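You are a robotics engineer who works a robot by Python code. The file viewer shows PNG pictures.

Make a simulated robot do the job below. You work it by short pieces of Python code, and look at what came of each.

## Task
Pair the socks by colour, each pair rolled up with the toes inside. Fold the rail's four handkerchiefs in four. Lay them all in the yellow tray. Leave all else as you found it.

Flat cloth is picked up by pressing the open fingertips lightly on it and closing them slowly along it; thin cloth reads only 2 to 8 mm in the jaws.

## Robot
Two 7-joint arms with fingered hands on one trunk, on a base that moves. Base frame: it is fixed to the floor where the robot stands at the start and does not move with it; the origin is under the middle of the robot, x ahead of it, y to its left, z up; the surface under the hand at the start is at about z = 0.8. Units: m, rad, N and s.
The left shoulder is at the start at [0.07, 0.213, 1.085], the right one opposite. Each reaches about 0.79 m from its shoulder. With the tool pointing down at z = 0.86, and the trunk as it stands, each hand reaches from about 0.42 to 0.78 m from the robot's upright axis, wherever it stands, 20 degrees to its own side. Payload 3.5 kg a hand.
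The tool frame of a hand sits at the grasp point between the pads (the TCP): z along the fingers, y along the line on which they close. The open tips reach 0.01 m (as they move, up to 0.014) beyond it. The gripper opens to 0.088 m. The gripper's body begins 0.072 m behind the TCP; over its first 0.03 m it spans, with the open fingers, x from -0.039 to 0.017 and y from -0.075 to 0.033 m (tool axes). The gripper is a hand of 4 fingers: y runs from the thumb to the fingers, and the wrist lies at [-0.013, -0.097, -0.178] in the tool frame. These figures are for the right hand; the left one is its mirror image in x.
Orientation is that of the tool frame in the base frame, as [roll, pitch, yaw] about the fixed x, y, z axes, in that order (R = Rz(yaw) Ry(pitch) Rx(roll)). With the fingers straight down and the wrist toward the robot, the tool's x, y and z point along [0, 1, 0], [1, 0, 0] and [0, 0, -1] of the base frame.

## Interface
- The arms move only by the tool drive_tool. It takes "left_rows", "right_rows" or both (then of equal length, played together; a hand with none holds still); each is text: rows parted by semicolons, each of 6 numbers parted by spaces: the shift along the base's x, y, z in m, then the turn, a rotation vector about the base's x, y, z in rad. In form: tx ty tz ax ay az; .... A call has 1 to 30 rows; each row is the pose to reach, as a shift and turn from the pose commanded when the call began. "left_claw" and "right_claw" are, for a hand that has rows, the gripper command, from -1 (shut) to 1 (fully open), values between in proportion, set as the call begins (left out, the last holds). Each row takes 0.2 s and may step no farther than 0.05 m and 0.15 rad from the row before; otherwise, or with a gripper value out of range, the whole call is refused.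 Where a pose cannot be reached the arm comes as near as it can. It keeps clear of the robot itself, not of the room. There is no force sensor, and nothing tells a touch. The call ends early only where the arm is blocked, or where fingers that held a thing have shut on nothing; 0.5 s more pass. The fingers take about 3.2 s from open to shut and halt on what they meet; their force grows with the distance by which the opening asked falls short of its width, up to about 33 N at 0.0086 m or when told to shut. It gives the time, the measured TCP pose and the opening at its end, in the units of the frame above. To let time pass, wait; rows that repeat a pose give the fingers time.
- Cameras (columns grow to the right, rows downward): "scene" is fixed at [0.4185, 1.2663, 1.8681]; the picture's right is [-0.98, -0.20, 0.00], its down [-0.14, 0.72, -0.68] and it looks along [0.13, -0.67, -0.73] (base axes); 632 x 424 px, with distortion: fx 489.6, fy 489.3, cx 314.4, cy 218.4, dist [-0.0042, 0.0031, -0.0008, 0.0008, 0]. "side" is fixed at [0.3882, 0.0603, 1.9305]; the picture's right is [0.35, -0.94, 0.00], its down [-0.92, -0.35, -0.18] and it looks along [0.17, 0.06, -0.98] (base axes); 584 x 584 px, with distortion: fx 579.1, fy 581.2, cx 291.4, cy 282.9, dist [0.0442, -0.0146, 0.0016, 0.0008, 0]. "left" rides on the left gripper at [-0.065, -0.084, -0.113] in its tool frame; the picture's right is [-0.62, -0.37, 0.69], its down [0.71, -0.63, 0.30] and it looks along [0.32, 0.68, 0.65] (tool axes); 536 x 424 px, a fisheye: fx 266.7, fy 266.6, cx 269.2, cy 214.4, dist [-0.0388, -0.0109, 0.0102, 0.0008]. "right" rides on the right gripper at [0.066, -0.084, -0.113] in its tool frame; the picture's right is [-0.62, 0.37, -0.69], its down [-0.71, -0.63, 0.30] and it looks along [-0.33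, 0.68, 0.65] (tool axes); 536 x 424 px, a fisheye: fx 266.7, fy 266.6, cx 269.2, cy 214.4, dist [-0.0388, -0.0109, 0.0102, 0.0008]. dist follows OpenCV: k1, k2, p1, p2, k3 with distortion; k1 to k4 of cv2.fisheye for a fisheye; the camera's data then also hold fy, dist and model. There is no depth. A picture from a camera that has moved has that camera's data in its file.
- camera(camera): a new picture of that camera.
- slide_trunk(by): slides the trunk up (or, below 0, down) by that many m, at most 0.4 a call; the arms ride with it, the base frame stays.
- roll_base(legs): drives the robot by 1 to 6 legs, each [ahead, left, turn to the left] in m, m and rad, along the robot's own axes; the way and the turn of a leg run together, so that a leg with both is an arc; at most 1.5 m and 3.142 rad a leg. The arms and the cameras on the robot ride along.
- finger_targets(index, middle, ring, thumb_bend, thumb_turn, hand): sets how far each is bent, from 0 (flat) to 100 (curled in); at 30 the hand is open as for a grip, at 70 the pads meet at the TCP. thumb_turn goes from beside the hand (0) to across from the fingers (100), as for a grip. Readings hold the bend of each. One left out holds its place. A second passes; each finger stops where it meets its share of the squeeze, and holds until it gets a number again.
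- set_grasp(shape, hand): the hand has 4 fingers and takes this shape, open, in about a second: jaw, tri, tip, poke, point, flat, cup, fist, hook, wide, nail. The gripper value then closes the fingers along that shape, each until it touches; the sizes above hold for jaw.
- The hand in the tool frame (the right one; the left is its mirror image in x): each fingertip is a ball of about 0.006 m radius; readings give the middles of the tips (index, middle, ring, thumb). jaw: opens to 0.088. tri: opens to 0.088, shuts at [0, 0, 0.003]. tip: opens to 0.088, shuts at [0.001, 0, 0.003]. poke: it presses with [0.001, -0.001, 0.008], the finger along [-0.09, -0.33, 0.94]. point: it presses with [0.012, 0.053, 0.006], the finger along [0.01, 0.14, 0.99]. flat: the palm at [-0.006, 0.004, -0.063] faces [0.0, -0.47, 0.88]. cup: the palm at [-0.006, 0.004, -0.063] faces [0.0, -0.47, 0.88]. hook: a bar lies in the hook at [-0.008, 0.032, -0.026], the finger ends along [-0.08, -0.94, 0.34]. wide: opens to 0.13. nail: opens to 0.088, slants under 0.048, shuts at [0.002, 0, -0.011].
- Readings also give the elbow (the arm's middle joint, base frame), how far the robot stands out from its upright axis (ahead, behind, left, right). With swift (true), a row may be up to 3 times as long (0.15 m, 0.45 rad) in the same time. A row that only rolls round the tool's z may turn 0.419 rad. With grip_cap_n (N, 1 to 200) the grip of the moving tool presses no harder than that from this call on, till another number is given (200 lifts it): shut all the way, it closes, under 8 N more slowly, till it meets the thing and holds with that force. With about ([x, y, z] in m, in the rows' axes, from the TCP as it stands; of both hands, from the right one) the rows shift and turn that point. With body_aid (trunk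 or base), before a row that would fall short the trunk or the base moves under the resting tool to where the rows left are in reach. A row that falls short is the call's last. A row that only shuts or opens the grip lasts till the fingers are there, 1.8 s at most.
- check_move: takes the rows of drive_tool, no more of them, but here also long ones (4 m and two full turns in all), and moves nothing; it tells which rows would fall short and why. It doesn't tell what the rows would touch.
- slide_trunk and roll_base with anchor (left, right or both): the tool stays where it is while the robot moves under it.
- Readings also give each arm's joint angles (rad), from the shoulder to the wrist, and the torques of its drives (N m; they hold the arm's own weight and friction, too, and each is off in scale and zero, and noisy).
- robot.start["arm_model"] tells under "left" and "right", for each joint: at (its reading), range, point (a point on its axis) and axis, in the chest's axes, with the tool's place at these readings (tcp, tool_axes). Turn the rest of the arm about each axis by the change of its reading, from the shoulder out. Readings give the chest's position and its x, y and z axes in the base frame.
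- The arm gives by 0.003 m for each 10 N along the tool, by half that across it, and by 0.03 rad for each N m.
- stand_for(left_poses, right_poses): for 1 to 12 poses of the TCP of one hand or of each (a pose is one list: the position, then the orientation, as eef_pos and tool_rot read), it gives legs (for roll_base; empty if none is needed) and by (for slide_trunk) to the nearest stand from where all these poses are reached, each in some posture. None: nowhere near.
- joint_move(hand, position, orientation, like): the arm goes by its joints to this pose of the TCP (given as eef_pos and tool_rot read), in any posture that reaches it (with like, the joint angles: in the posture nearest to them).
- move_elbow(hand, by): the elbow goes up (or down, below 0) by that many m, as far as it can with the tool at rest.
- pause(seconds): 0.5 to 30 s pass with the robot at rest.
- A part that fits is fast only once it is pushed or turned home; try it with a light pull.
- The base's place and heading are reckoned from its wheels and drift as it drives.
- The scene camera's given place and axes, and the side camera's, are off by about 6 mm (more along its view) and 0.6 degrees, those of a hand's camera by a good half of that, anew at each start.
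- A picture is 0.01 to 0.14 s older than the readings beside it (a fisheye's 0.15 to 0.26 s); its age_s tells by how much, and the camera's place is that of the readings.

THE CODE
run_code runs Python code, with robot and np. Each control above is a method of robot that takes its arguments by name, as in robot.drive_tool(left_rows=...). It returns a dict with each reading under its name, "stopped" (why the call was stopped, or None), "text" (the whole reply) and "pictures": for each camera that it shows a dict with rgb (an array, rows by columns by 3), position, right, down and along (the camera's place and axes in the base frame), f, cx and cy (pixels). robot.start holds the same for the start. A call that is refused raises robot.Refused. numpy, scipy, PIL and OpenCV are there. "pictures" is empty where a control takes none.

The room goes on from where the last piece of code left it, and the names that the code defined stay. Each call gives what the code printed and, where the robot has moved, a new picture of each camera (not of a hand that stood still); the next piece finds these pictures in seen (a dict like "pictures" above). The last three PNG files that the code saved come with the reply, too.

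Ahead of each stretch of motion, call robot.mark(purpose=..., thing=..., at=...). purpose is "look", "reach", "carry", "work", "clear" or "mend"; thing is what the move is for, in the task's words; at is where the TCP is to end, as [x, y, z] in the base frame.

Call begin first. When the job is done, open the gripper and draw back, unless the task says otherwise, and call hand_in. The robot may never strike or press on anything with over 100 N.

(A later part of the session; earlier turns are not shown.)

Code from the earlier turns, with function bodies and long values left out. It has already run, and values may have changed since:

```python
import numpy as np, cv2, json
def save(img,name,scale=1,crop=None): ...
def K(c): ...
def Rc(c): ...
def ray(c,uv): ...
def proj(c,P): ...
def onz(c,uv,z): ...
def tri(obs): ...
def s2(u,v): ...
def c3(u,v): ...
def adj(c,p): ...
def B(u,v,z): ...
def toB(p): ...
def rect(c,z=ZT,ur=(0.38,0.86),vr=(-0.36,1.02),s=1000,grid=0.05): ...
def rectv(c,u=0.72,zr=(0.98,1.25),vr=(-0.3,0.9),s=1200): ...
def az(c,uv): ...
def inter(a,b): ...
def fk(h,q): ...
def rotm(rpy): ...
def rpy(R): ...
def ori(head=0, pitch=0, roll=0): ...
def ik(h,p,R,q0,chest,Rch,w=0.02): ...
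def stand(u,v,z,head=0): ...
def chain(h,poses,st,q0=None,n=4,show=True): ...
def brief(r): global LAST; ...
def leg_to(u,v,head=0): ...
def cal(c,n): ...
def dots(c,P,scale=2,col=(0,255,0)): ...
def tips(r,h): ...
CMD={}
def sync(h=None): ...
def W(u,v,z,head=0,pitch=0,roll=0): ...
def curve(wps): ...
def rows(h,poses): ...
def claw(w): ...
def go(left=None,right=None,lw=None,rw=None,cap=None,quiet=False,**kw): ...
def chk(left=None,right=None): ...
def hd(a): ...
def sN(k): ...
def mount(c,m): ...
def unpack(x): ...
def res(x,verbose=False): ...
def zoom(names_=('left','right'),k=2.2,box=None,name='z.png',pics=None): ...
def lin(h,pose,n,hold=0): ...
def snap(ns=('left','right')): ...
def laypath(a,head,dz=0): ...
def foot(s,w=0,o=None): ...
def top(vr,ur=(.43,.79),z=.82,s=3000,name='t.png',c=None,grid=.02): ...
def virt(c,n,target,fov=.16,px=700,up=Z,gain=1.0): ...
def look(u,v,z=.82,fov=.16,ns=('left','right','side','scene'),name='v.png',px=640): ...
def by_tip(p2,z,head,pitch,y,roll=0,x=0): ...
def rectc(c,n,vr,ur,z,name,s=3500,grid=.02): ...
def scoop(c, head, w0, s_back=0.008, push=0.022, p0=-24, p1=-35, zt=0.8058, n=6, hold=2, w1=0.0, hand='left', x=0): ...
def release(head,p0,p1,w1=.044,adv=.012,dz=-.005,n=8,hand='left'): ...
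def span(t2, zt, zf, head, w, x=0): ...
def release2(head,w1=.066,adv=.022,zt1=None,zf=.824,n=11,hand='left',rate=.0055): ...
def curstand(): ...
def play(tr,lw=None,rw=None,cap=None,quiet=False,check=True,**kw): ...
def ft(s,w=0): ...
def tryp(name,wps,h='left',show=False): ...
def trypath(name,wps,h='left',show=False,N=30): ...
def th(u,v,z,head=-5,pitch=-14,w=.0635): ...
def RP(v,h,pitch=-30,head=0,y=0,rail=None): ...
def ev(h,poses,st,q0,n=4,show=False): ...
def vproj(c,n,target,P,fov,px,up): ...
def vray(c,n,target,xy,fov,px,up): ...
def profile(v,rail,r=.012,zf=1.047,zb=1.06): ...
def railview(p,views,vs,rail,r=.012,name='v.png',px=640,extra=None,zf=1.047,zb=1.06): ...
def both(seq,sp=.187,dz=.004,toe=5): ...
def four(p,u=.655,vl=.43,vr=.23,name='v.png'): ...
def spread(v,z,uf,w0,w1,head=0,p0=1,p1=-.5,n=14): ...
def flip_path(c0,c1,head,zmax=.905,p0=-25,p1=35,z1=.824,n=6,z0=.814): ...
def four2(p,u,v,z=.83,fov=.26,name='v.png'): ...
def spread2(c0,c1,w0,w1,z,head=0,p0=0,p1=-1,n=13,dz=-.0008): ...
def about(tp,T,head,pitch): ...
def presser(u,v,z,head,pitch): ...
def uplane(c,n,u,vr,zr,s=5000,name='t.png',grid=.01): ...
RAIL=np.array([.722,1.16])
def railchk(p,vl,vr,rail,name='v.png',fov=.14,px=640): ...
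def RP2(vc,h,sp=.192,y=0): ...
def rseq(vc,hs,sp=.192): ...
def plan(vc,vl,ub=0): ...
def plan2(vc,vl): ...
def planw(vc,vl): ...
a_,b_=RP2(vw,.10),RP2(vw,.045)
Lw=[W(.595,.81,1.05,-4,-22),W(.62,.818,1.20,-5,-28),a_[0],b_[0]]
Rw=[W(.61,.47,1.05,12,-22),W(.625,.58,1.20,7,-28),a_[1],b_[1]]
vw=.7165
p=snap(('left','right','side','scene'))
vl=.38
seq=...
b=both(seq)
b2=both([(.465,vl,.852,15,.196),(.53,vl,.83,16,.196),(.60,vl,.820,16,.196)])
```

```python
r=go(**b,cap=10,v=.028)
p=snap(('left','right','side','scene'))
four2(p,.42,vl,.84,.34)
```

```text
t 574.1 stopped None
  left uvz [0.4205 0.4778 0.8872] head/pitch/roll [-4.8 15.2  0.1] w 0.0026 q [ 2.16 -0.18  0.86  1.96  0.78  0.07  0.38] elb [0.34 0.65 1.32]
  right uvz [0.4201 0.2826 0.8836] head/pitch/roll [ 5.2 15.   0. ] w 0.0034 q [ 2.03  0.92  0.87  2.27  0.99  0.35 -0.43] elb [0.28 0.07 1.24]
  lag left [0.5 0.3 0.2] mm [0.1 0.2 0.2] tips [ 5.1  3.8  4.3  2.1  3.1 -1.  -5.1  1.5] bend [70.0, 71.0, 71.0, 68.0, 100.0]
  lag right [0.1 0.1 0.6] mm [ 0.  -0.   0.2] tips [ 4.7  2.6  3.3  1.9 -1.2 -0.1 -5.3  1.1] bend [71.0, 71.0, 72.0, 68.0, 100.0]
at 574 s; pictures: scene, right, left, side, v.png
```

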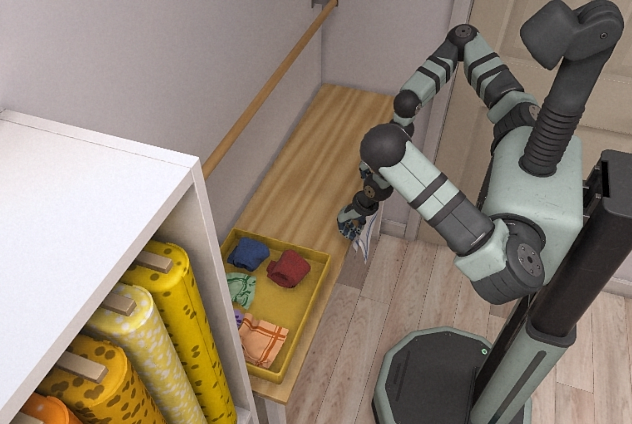

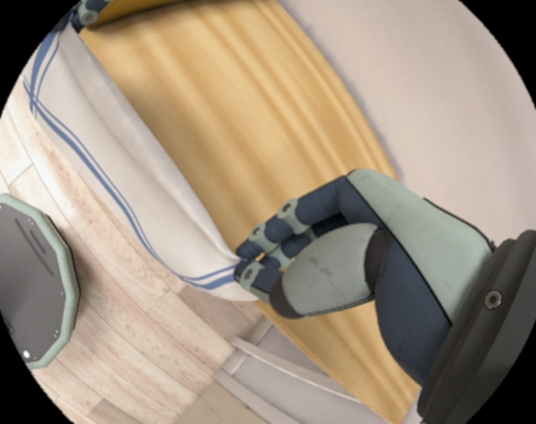

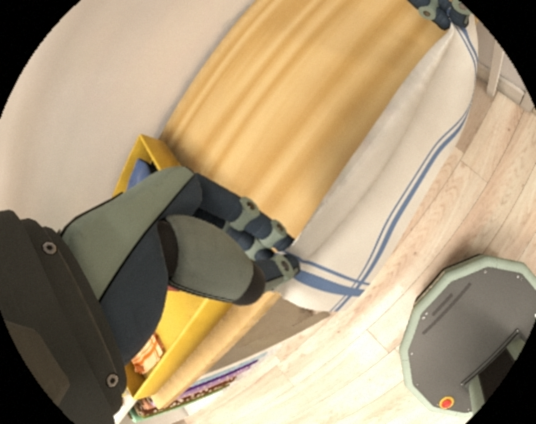

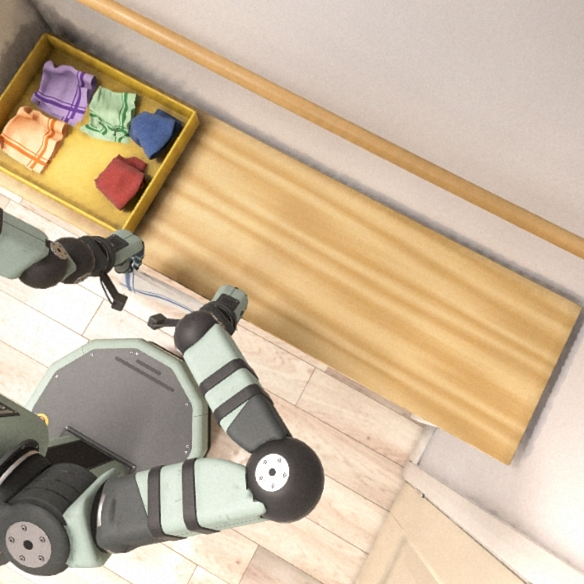

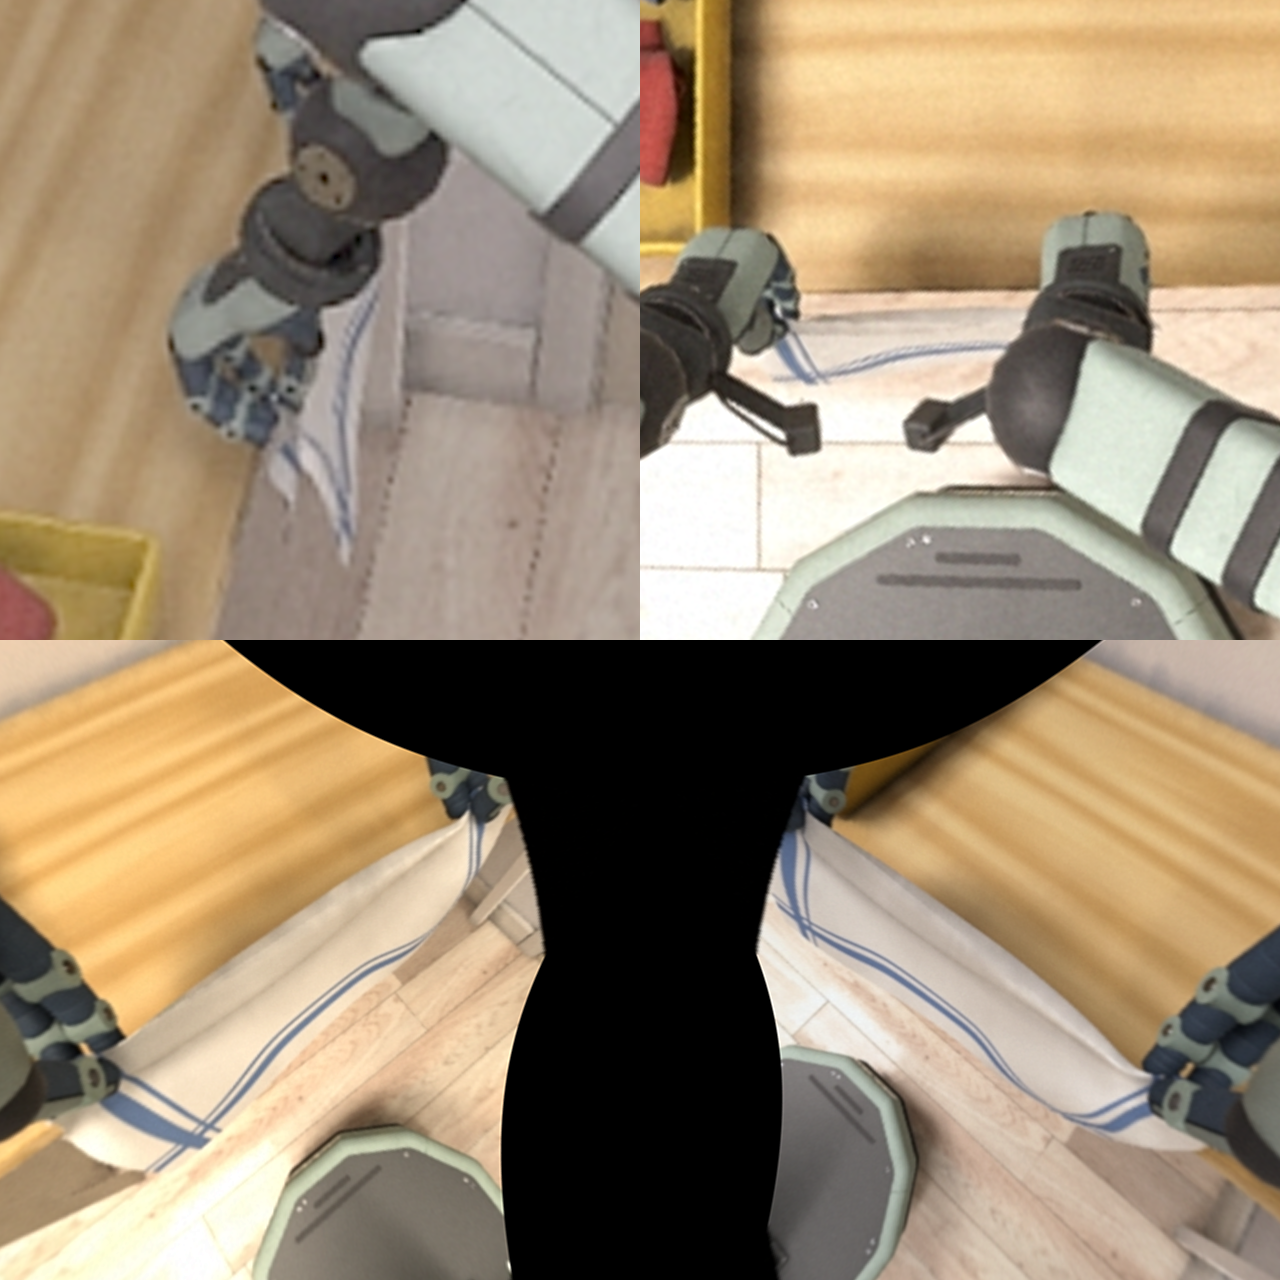

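```python
b2=both([(.465,vl,.852,15,.193),(.53,vl,.83,16,.193),(.60,vl,.820,16,.193)])
r=go(**b2,cap=10,v=.02)
p=snap(('left','right','side','scene'))
four2(p,.54,vl,.81,.30)
```

```text
t 578.2 stopped None
  left uvz [0.6007 0.4766 0.8217] head/pitch/roll [-4.8 15.7  0.2] w 0.0026 q [ 1.76 -0.29  0.53  1.    0.57 -0.3  -0.08] elb [0.37 0.62 1.2 ]
  right uvz [0.6    0.2834 0.8189] head/pitch/roll [ 5.2 15.8  0. ] w 0.0034 q [ 1.71  0.53  0.91  1.33  0.74  0.01 -0.8 ] elb [0.36 0.16 1.19]
  lag left [ 0.7  0.1 -0.3] mm [ 0.1 -0.3  0.2] tips [ 5.1  3.8  4.4  1.9  3.1 -1.  -5.1  1.5] bend [70.0, 71.0, 71.0, 68.0, 100.0]
  lag right [-0.  -0.1  0.9] mm [ 0.  -0.2  0.2] tips [ 4.7  2.6  3.3  1.9 -1.2 -0.1 -5.3  1.1] bend [71.0, 71.0, 72.0, 68.0, 100.0]
at 578 s; pictures: scene, right, left, side, v.png
```

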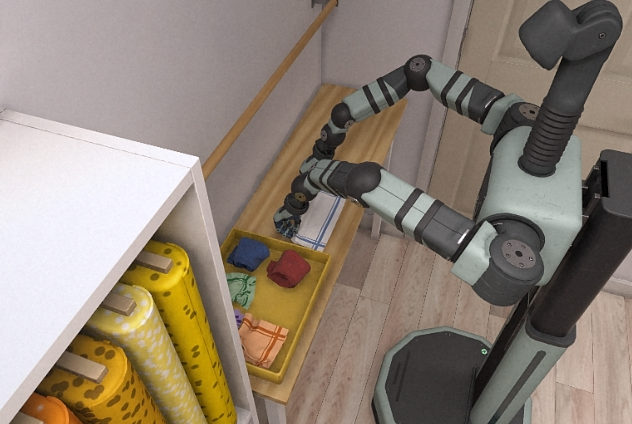

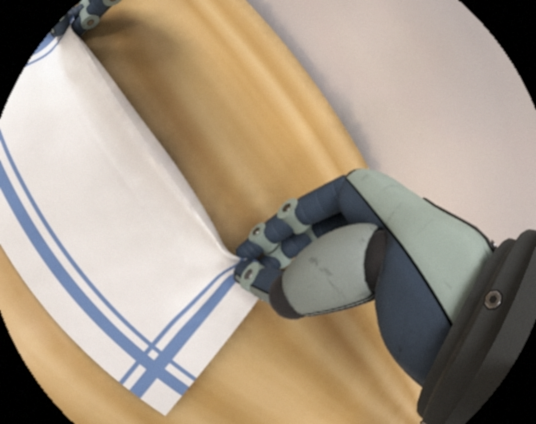

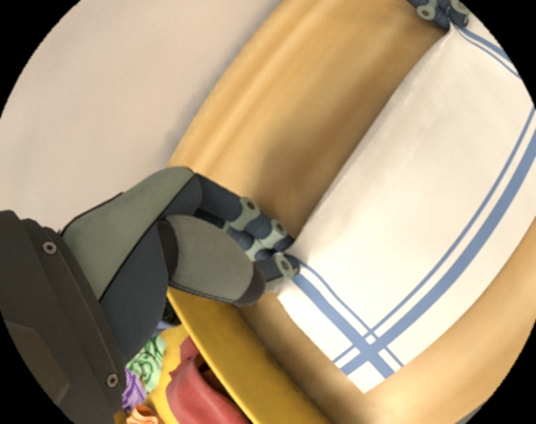

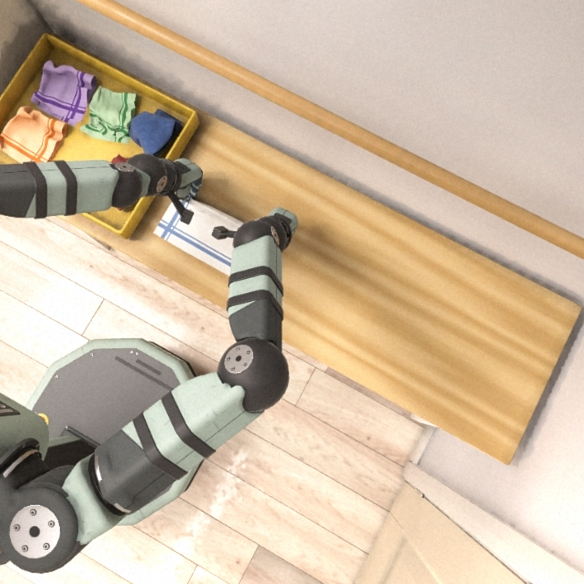

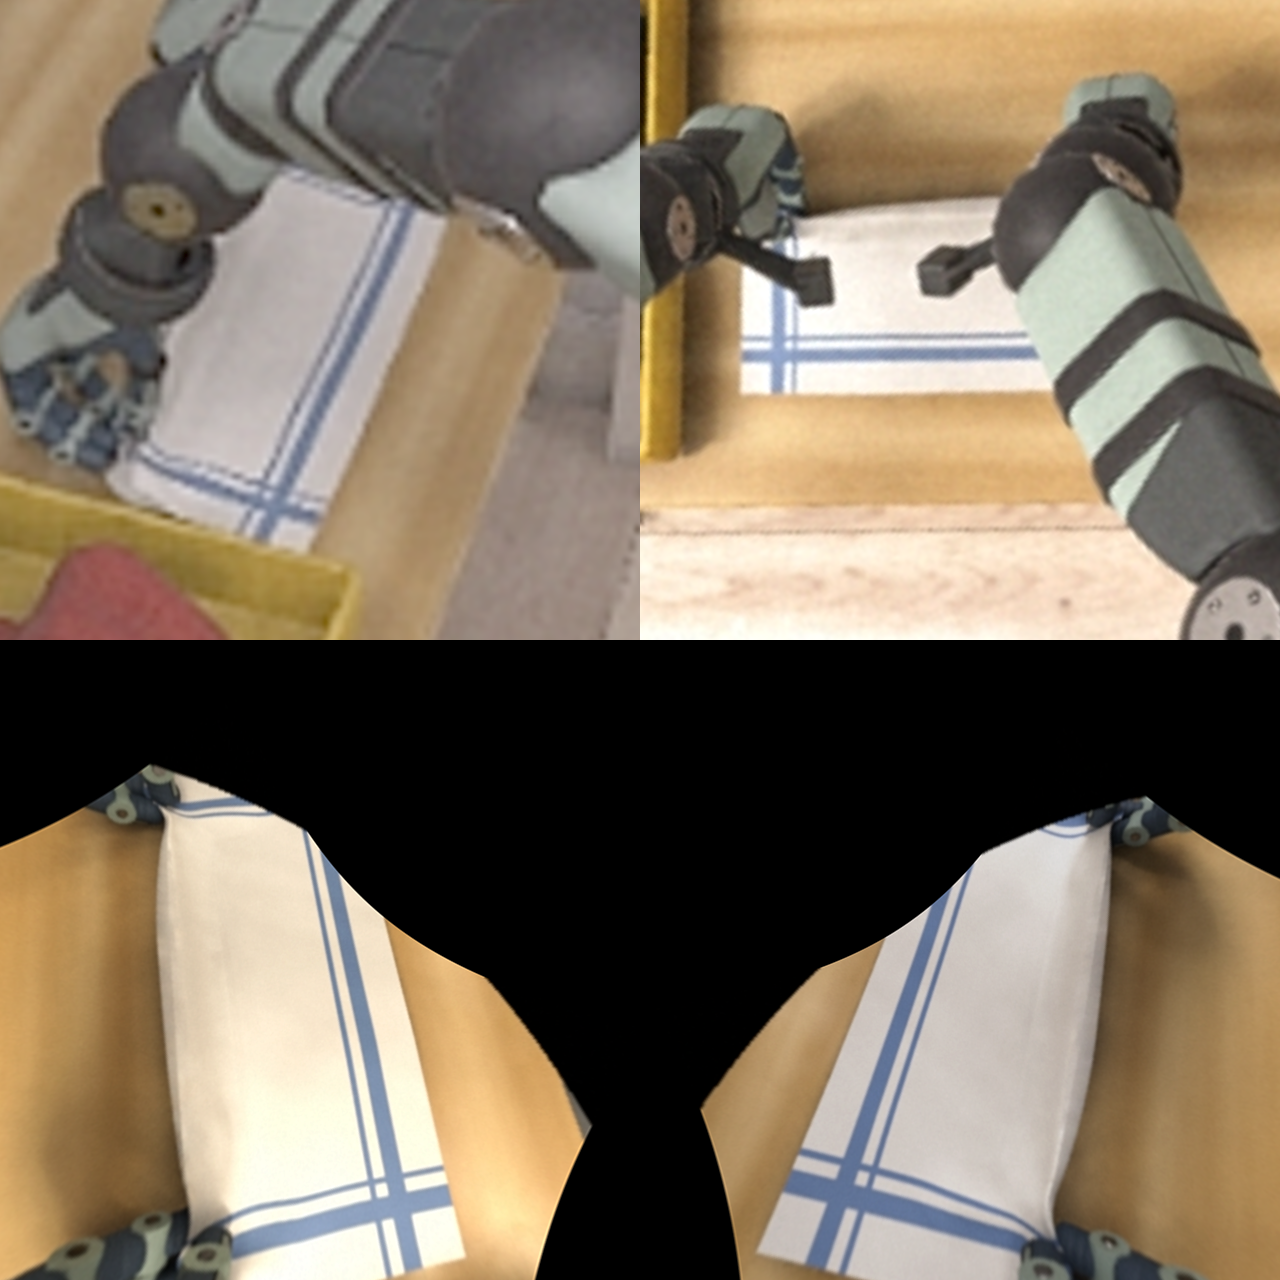

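```python
Lw=[W(.612,vl+.095,.845,-8,-3),W(.585,vl+.065,.885,-45,-4),W(.557,vl+.015,.875,-85,-2),W(.555,vl,.855,-90,-1)]
Rw=[W(.612,vl-.097,.842,5,-3),W(.60,vl-.145,.885,3,-8),W(.575,vl-.195,.92,0,-12),W(.56,vl-.21,.93,0,-14)]
trypath('L',Lw+[W(.555,vl,.809,-90,-1)],'left',show=True)
robot.mark(purpose='clear',thing='white handkerchief',at=W(.61,vl+.1,.86)[0].tolist())
tl=release(-5,16,0,w1=.026,adv=.003,dz=-.009,n=5,hand='left'); tr_=release(5,16,0,w1=.026,adv=.003,dz=-.008,n=5,hand='right')
r=play({'left':tl,'right':tr_},lw=.026,rw=.026,cap=10,quiet=True)
robot.mark(purpose='reach',thing='white handkerchief',at=W(.555,vl,.812)[0].tolist())
r=go(left=Lw,right=Rw,lw=.06,rw=.06,cap=10)
p=snap(('left','right','side','scene'))
four2(p,.55,vl,.81,.30)
top((vl-.2,vl+.2),(.45,.67),z=.803,s=2800,name='t.png',c=p['side']);
rectc(p['left'],'left',(vl-.15,vl+.15),(.47,.63),.803,'s.png',s=3800)
```

```text
L : every row is in reach
left [0.612 0.475 0.845] err 0.0000 [ 1.88 -0.24  0.55  1.33  0.52  0.19 -0.01] elbow [0.37 0.63 1.24] wrist [0.51 0.5  1.02]
left [0.585 0.445 0.885] err 0.0001 [ 2.01 -0.14  0.45  1.46 -0.02  0.06 -0.58] elbow [0.37 0.67 1.27] wrist [0.52 0.53 1.06]
left [0.557 0.395 0.875] err 0.0001 [ 1.84 -0.21  0.38  1.09 -0.36 -0.47 -1.01] elbow [0.38 0.64 1.22] wrist [0.56 0.5  1.05]
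left [0.555 0.38  0.855] err 0.0000 [ 1.74 -0.27  0.37  0.93 -0.37 -0.57 -1.05] elbow [0.38 0.63 1.19] wrist [0.57 0.48 1.03]
left [0.555 0.38  0.809] err 0.0001 [ 1.58 -0.28  0.35  0.79 -0.36 -0.58 -1.09] elbow [0.38 0.63 1.15] wrist [0.57 0.48 0.99]
t 583.9 stopped None
  left uvz [0.5552 0.381  0.8543] head/pitch/roll [-89.8  -1.    0. ] w 0.0589 q [ 1.74 -0.24  0.43  0.96 -0.3  -0.57 -1.11] elb [0.38 0.64 1.2 ]
  right uvz [0.5602 0.1693 0.9301] head/pitch/roll [  0.1 -13.9  -0.1] w 0.06 q [ 2.06  1.26  0.8   1.99  0.47  0.5  -1.1 ] elb [0.2  0.02 1.21]
  lag left [ 0.2  1.  -0.7] mm [-0.  -0.   0.2] tips [ 35.9   2.5  36.1   3.3  36.1  -0.2 -37.5   1.8] bend [43.0, 43.0, 43.0, 44.0, 99.0]
  lag right [ 0.2 -0.7  0.1] mm [-0.1  0.1  0.1] tips [ 35.7   2.8  35.4   2.4  36.7   0.1 -37.7   3.1] bend [43.0, 43.0, 43.0, 42.0, 99.0]
at 584 s; pictures: scene, right, left, side, v.png, t.png, s.png
```

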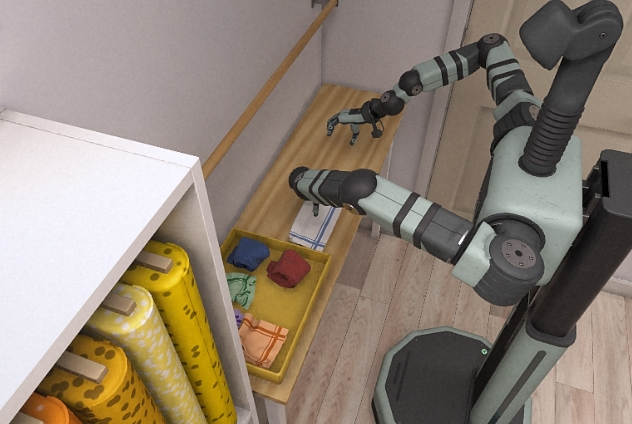

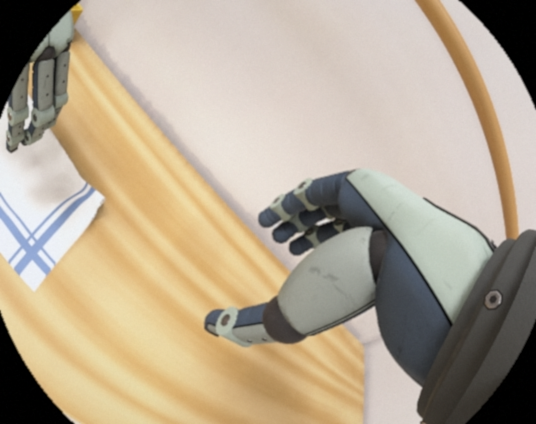

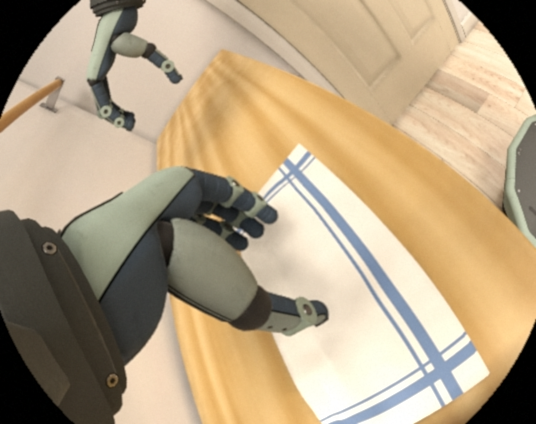

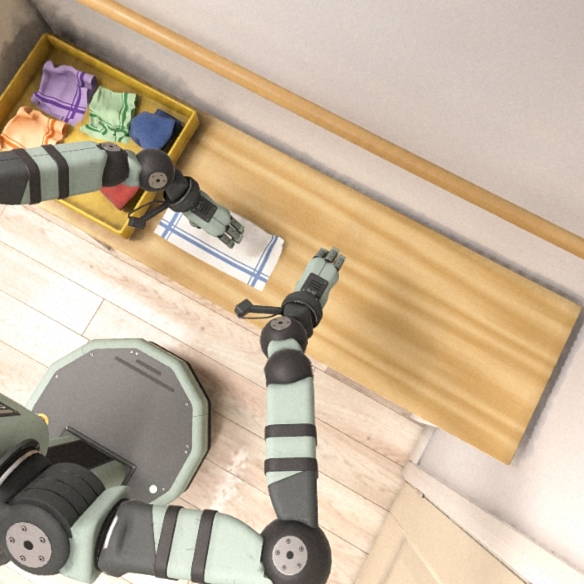

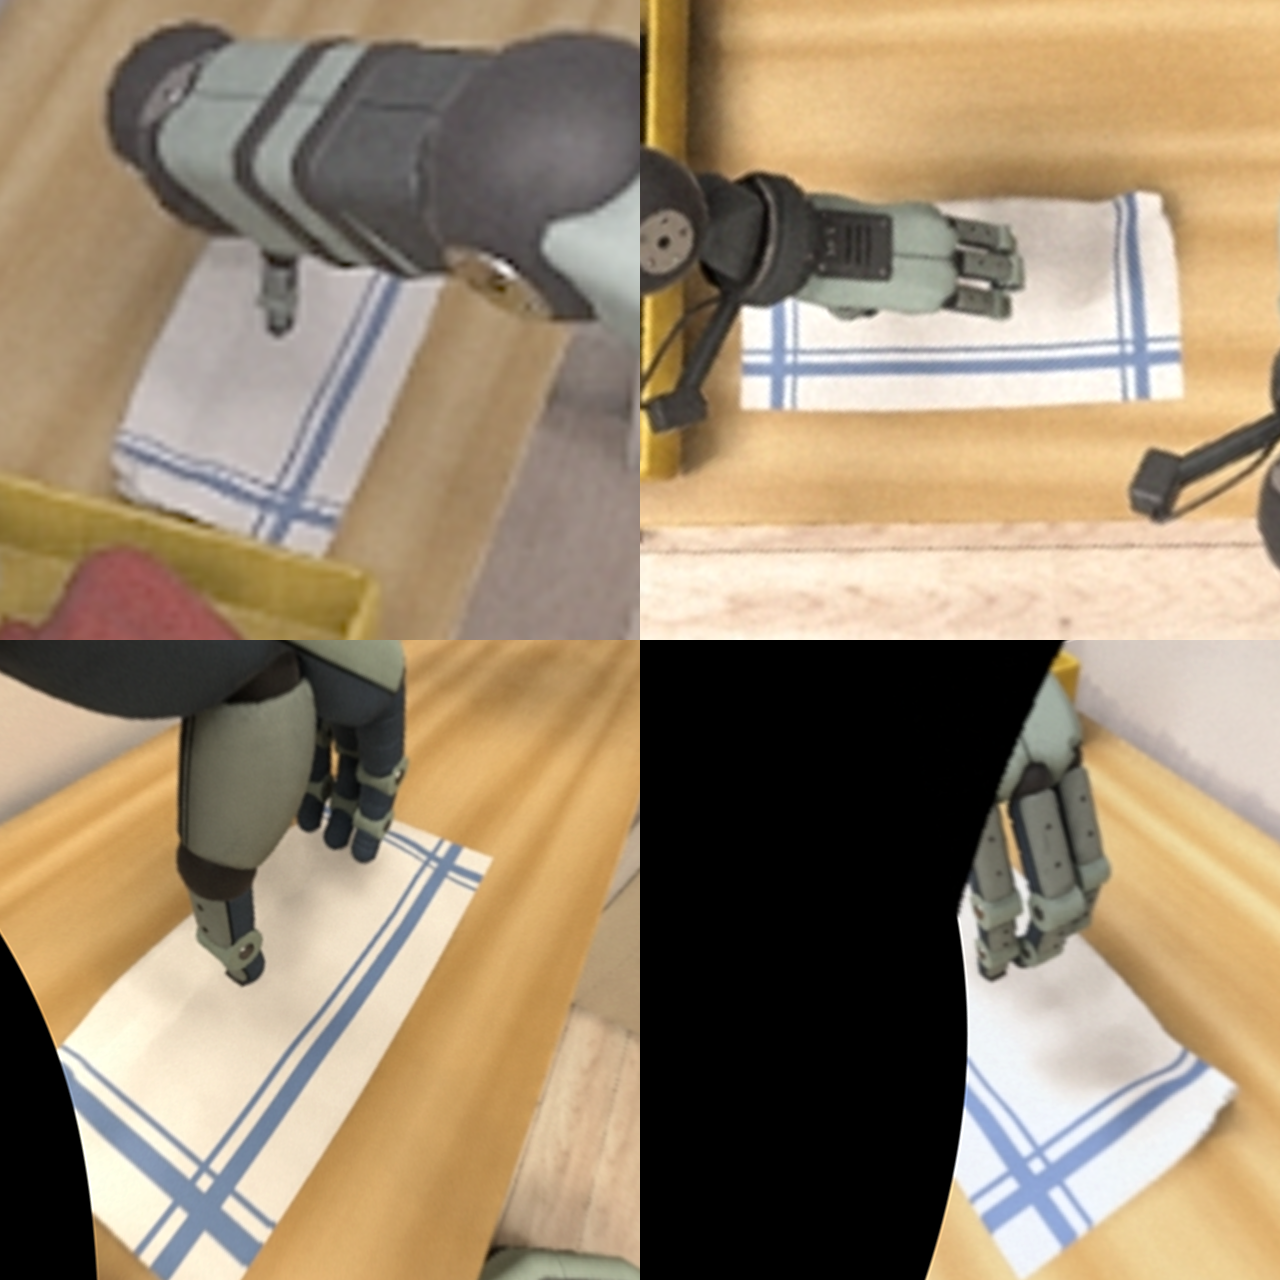

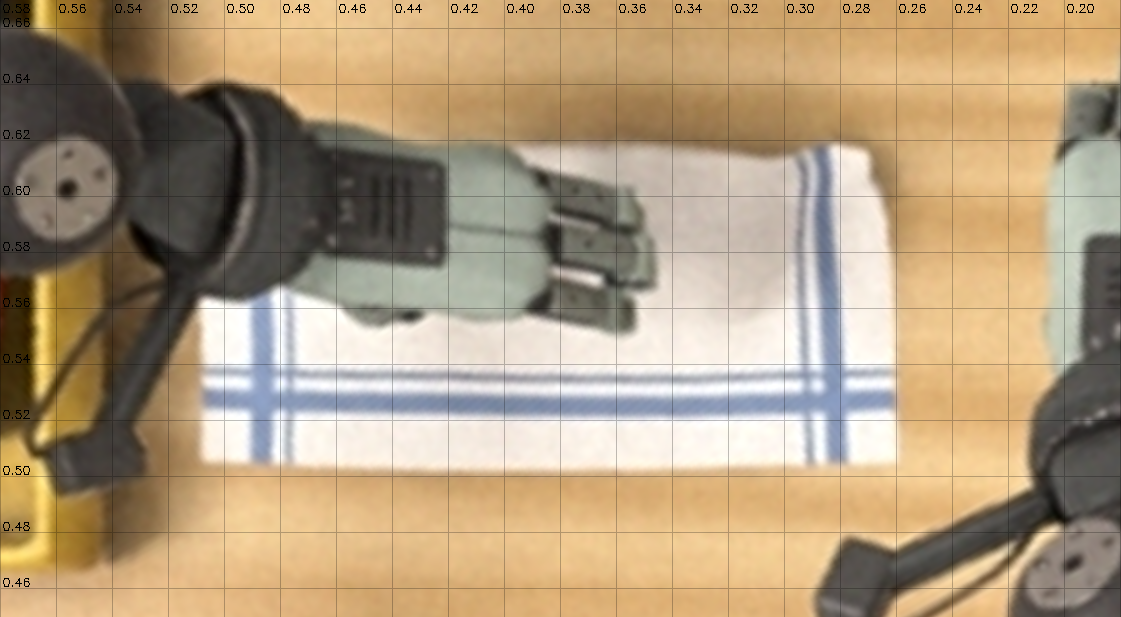

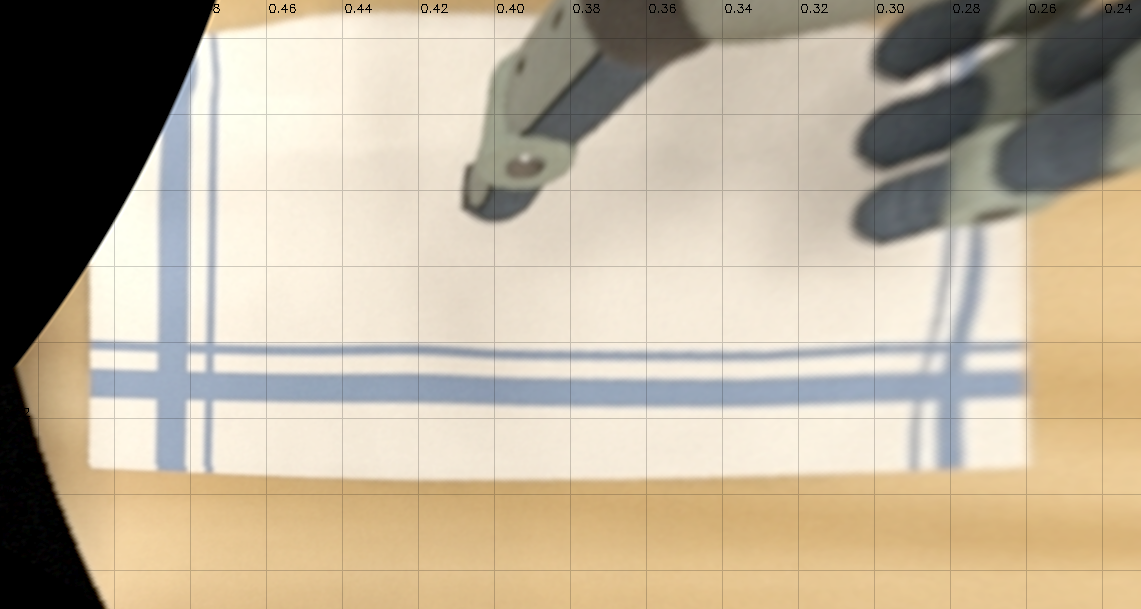

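```python
g=W(.559,.3815,.8092,-90,-1)
r=go(left=[W(.559,.3815,.822,-90,-1),g],cap=10,v=.015,quiet=True)
lag=toB(np.array(r['left_eef_pos'])-CMD['left'][0]); print('lag',np.round(lag*1000,1))
z=.8095 if lag[2]>.001 else .8075
robot.mark(purpose='work',thing='white handkerchief',at=g[0].tolist())
r=play({'left':lin('left',W(.559,.3815,z,-90,-1),1,11)},lw=0,cap=10)
print(np.round(toB(tips(r,'left')),4))
p=snap(('left','right','side','scene'))
four2(p,.555,.38,.81,.24)
```

```text
lag [0.3 0.1 2. ]
t 590.5 stopped None
  left uvz [0.5602 0.382  0.8122] head/pitch/roll [-89.8  -0.9   0.2] w 0.0 q [ 1.58 -0.27  0.4   0.79 -0.3  -0.6  -1.14] elb [0.37 0.63 1.15]
  right uvz [0.56   0.1697 0.9305] head/pitch/roll [  0.1 -13.9  -0.1] w 0.06 q [ 2.06  1.25  0.8   1.99  0.47  0.5  -1.1 ] elb [0.2  0.02 1.21]
  lag left [1.2 0.5 2.7] mm [ 0.1 -0.2  0.2] tips [ 1.6  2.5  1.3  3.  -0.3  1.2 -8.6  3.1] bend [70.0, 71.0, 72.0, 70.0, 100.0]
[[0.5543 0.3804 0.8097]
 [0.5698 0.3807 0.8093]
 [0.5825 0.3824 0.8111]
 [0.5612 0.3906 0.809 ]]
at 591 s; pictures: scene, left, side, v.png
```

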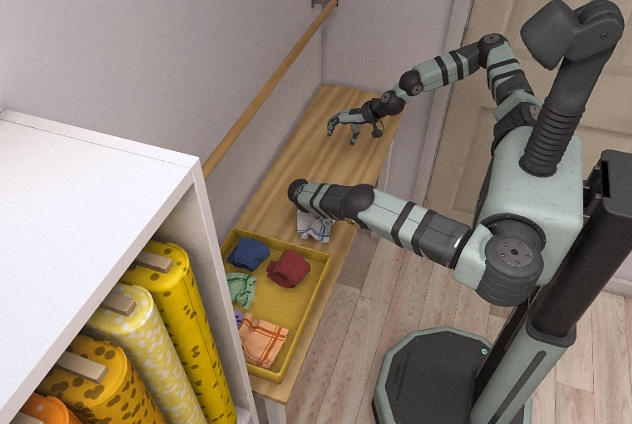

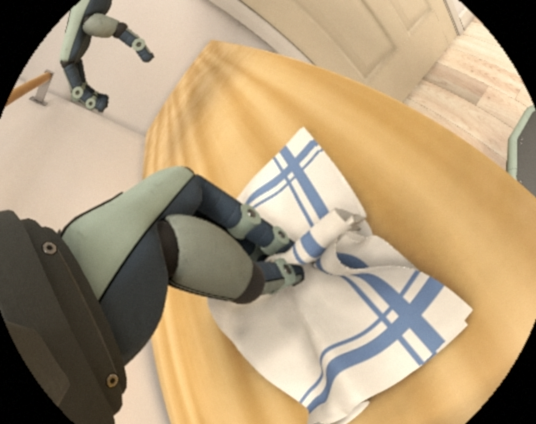

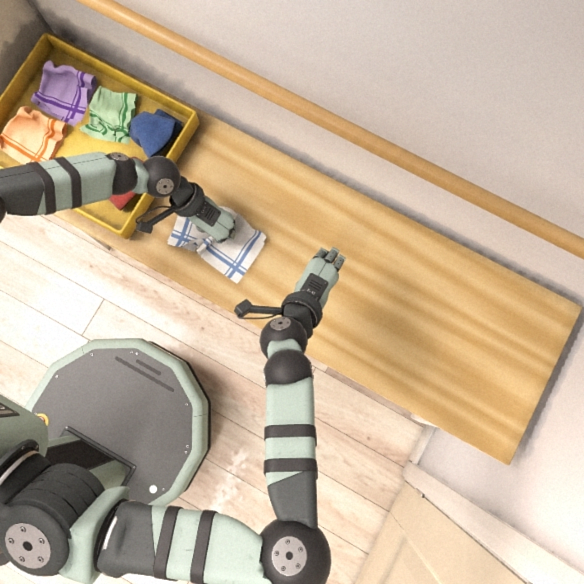

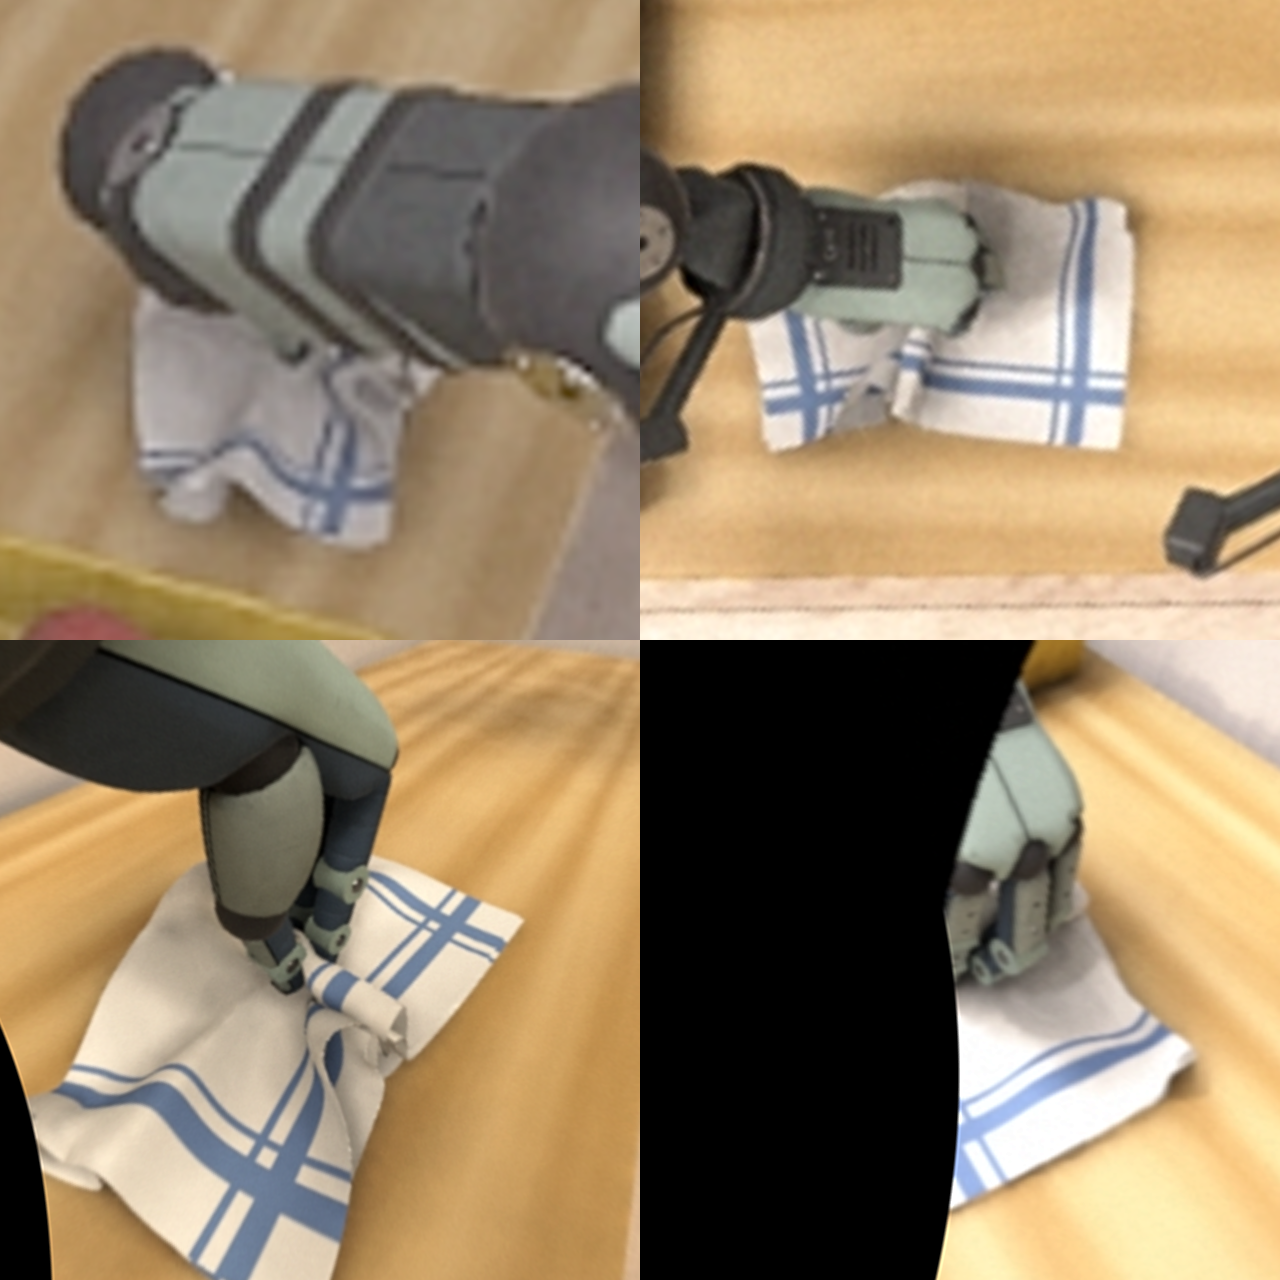

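```python
robot.mark(purpose='carry',thing='white handkerchief',at=W(.584,.705,.822)[0].tolist())
r=go(left=[W(.559,.383,.86,-90,-1),W(.545,.40,.93,-85,-1)],cap=10,v=.018)
print(np.round(toB(tips(r,'left')),4))
p=snap(('left','right','side','scene'))
four2(p,.545,.40,.89,.24)
```

```text
t 592.9 stopped None
  left uvz [0.5454 0.4006 0.93  ] head/pitch/roll [-85.2  -0.8   0.1] w 0.0 q [ 2.02 -0.15  0.49  1.27 -0.26 -0.49 -1.03] elb [0.36 0.66 1.28]
  right uvz [0.5602 0.1693 0.9302] head/pitch/roll [  0.1 -13.9  -0.1] w 0.06 q [ 2.06  1.25  0.8   1.99  0.47  0.5  -1.1 ] elb [0.2  0.02 1.21]
  lag left [0.4 0.6 0. ] mm [ 0.2 -0.  -0.2] tips [ 1.6  2.5  1.3  3.  -0.3  1.2 -8.6  3.1] bend [70.0, 71.0, 72.0, 70.0, 100.0]
[[0.5396 0.3985 0.9275]
 [0.5551 0.4001 0.927 ]
 [0.5676 0.4028 0.9288]
 [0.5458 0.4093 0.9268]]
at 593 s; pictures: scene, left, side, v.png
```

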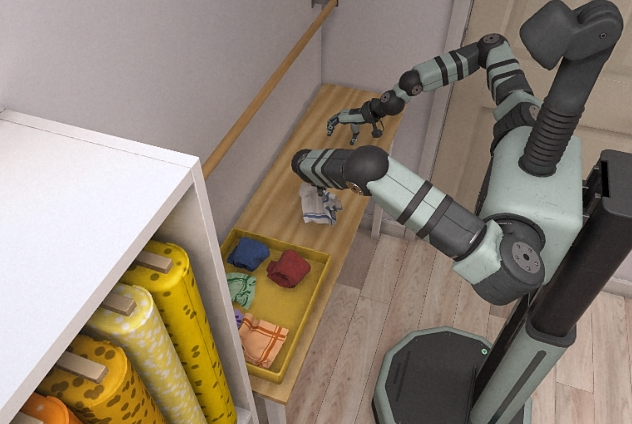

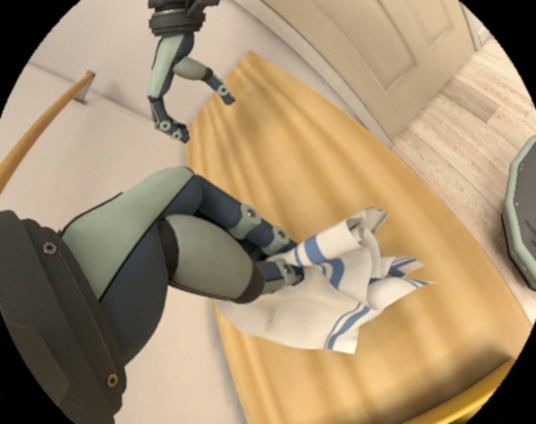

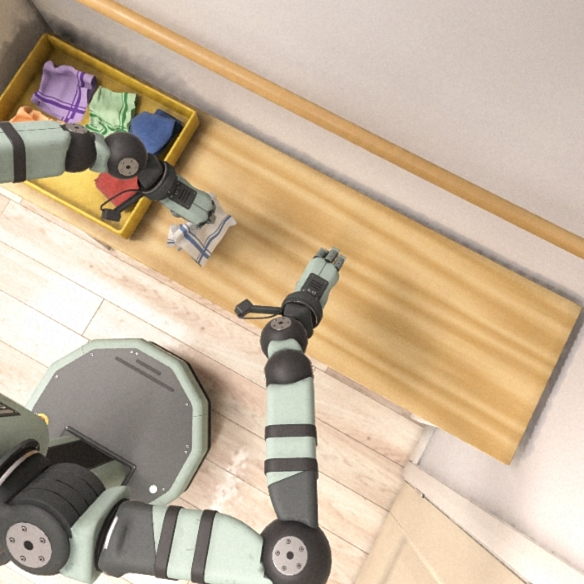

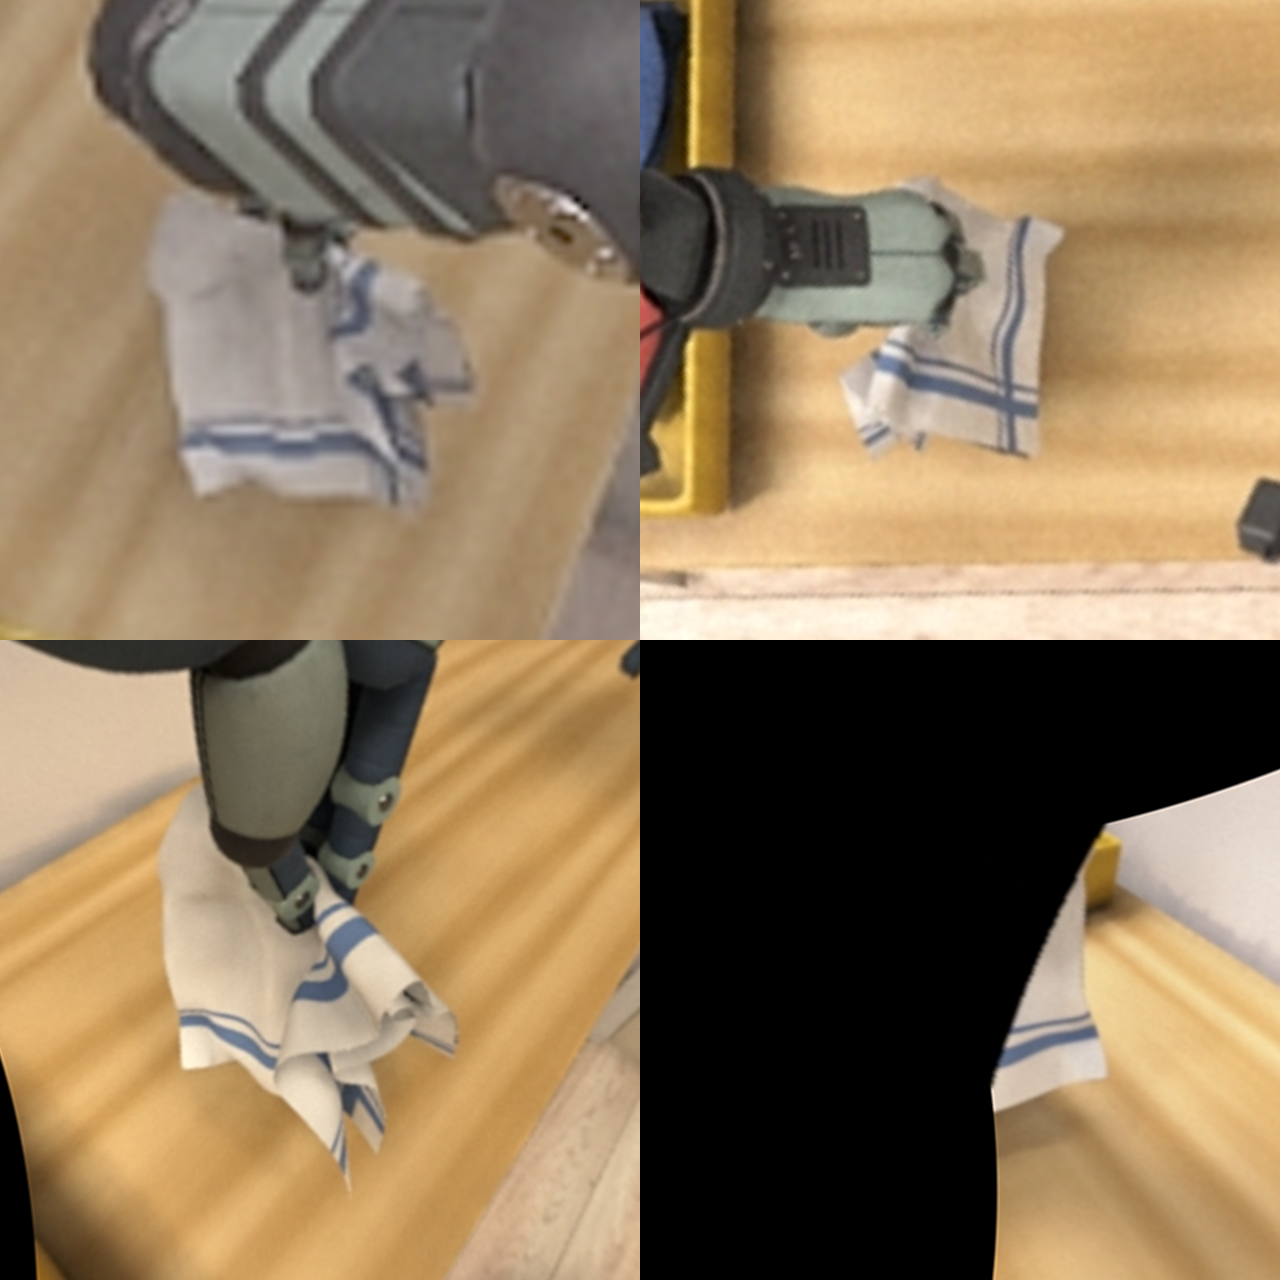

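```python
vt=.704
carry=[W(.49,.50,.96,-55,-2),W(.42,.63,.955,-20,6),W(.39,.695,.925,-2,15),W(.39,vt,.887,0,20),W(.45,vt,.877,0,19),W(.515,vt,.866,0,18)]
trypath('c',carry+[W(.584,vt,.824,0,10)],'left',show=True)
r=go(left=carry,cap=10,v=.028)
p=snap(('left','right','side','scene'))
four2(p,.48,vt,.86,.24)
```

```text
c : every row is in reach
left [0.49 0.5  0.96] err 0.0001 [ 2.36  0.08  0.46  1.98 -0.08  0.06 -0.75] elbow [0.32 0.73 1.37] wrist [0.44 0.59 1.13]
left [0.42  0.63  0.955] err 0.0000 [ 2.6   0.17  0.33  2.41  0.19  0.29 -0.22] elbow [0.27 0.76 1.41] wrist [0.35 0.67 1.14]
left [0.39  0.695 0.925] err 0.0000 [ 2.56  0.2   0.19  2.45  0.26  0.25 -0.02] elbow [0.28 0.77 1.4 ] wrist [0.34 0.71 1.12]
left [0.39  0.704 0.887] err 0.0000 [ 2.41  0.21  0.16  2.35  0.25  0.22 -0.03] elbow [0.31 0.77 1.37] wrist [0.36 0.72 1.09]
left [0.45  0.704 0.877] err 0.0000 [ 2.32  0.19  0.17  2.12  0.24  0.11 -0.08] elbow [0.33 0.77 1.35] wrist [0.42 0.72 1.08]
left [0.515 0.704 0.866] err 0.0000 [ 2.21  0.17  0.18  1.85  0.22 -0.02 -0.11] elbow [0.35 0.76 1.32] wrist [0.48 0.72 1.07]
left [0.584 0.704 0.824] err 0.0000 [ 1.99  0.14  0.19  1.58  0.18  0.06 -0.14] elbow [0.37 0.75 1.27] wrist [0.52 0.72 1.02]
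t 599.1 stopped None
  left uvz [0.5148 0.7048 0.8662] head/pitch/roll [-0.1 18.1  0.2] w 0.0 q [ 2.22  0.14  0.16  1.86  0.2  -0.02 -0.09] elb [0.34 0.76 1.33]
  right uvz [0.56   0.1696 0.9303] head/pitch/roll [  0.1 -13.9  -0.1] w 0.06 q [ 2.06  1.26  0.8   1.99  0.47  0.5  -1.1 ] elb [0.2  0.02 1.21]
  lag left [-0.2  0.8  0.2] mm [ 0.2  0.1 -0.1] tips [ 1.6  2.5  1.3  3.  -0.3  1.2 -7.4  2.6] bend [70.0, 71.0, 72.0, 70.0, 100.0]
at 599 s; pictures: scene, left, side, v.png
```

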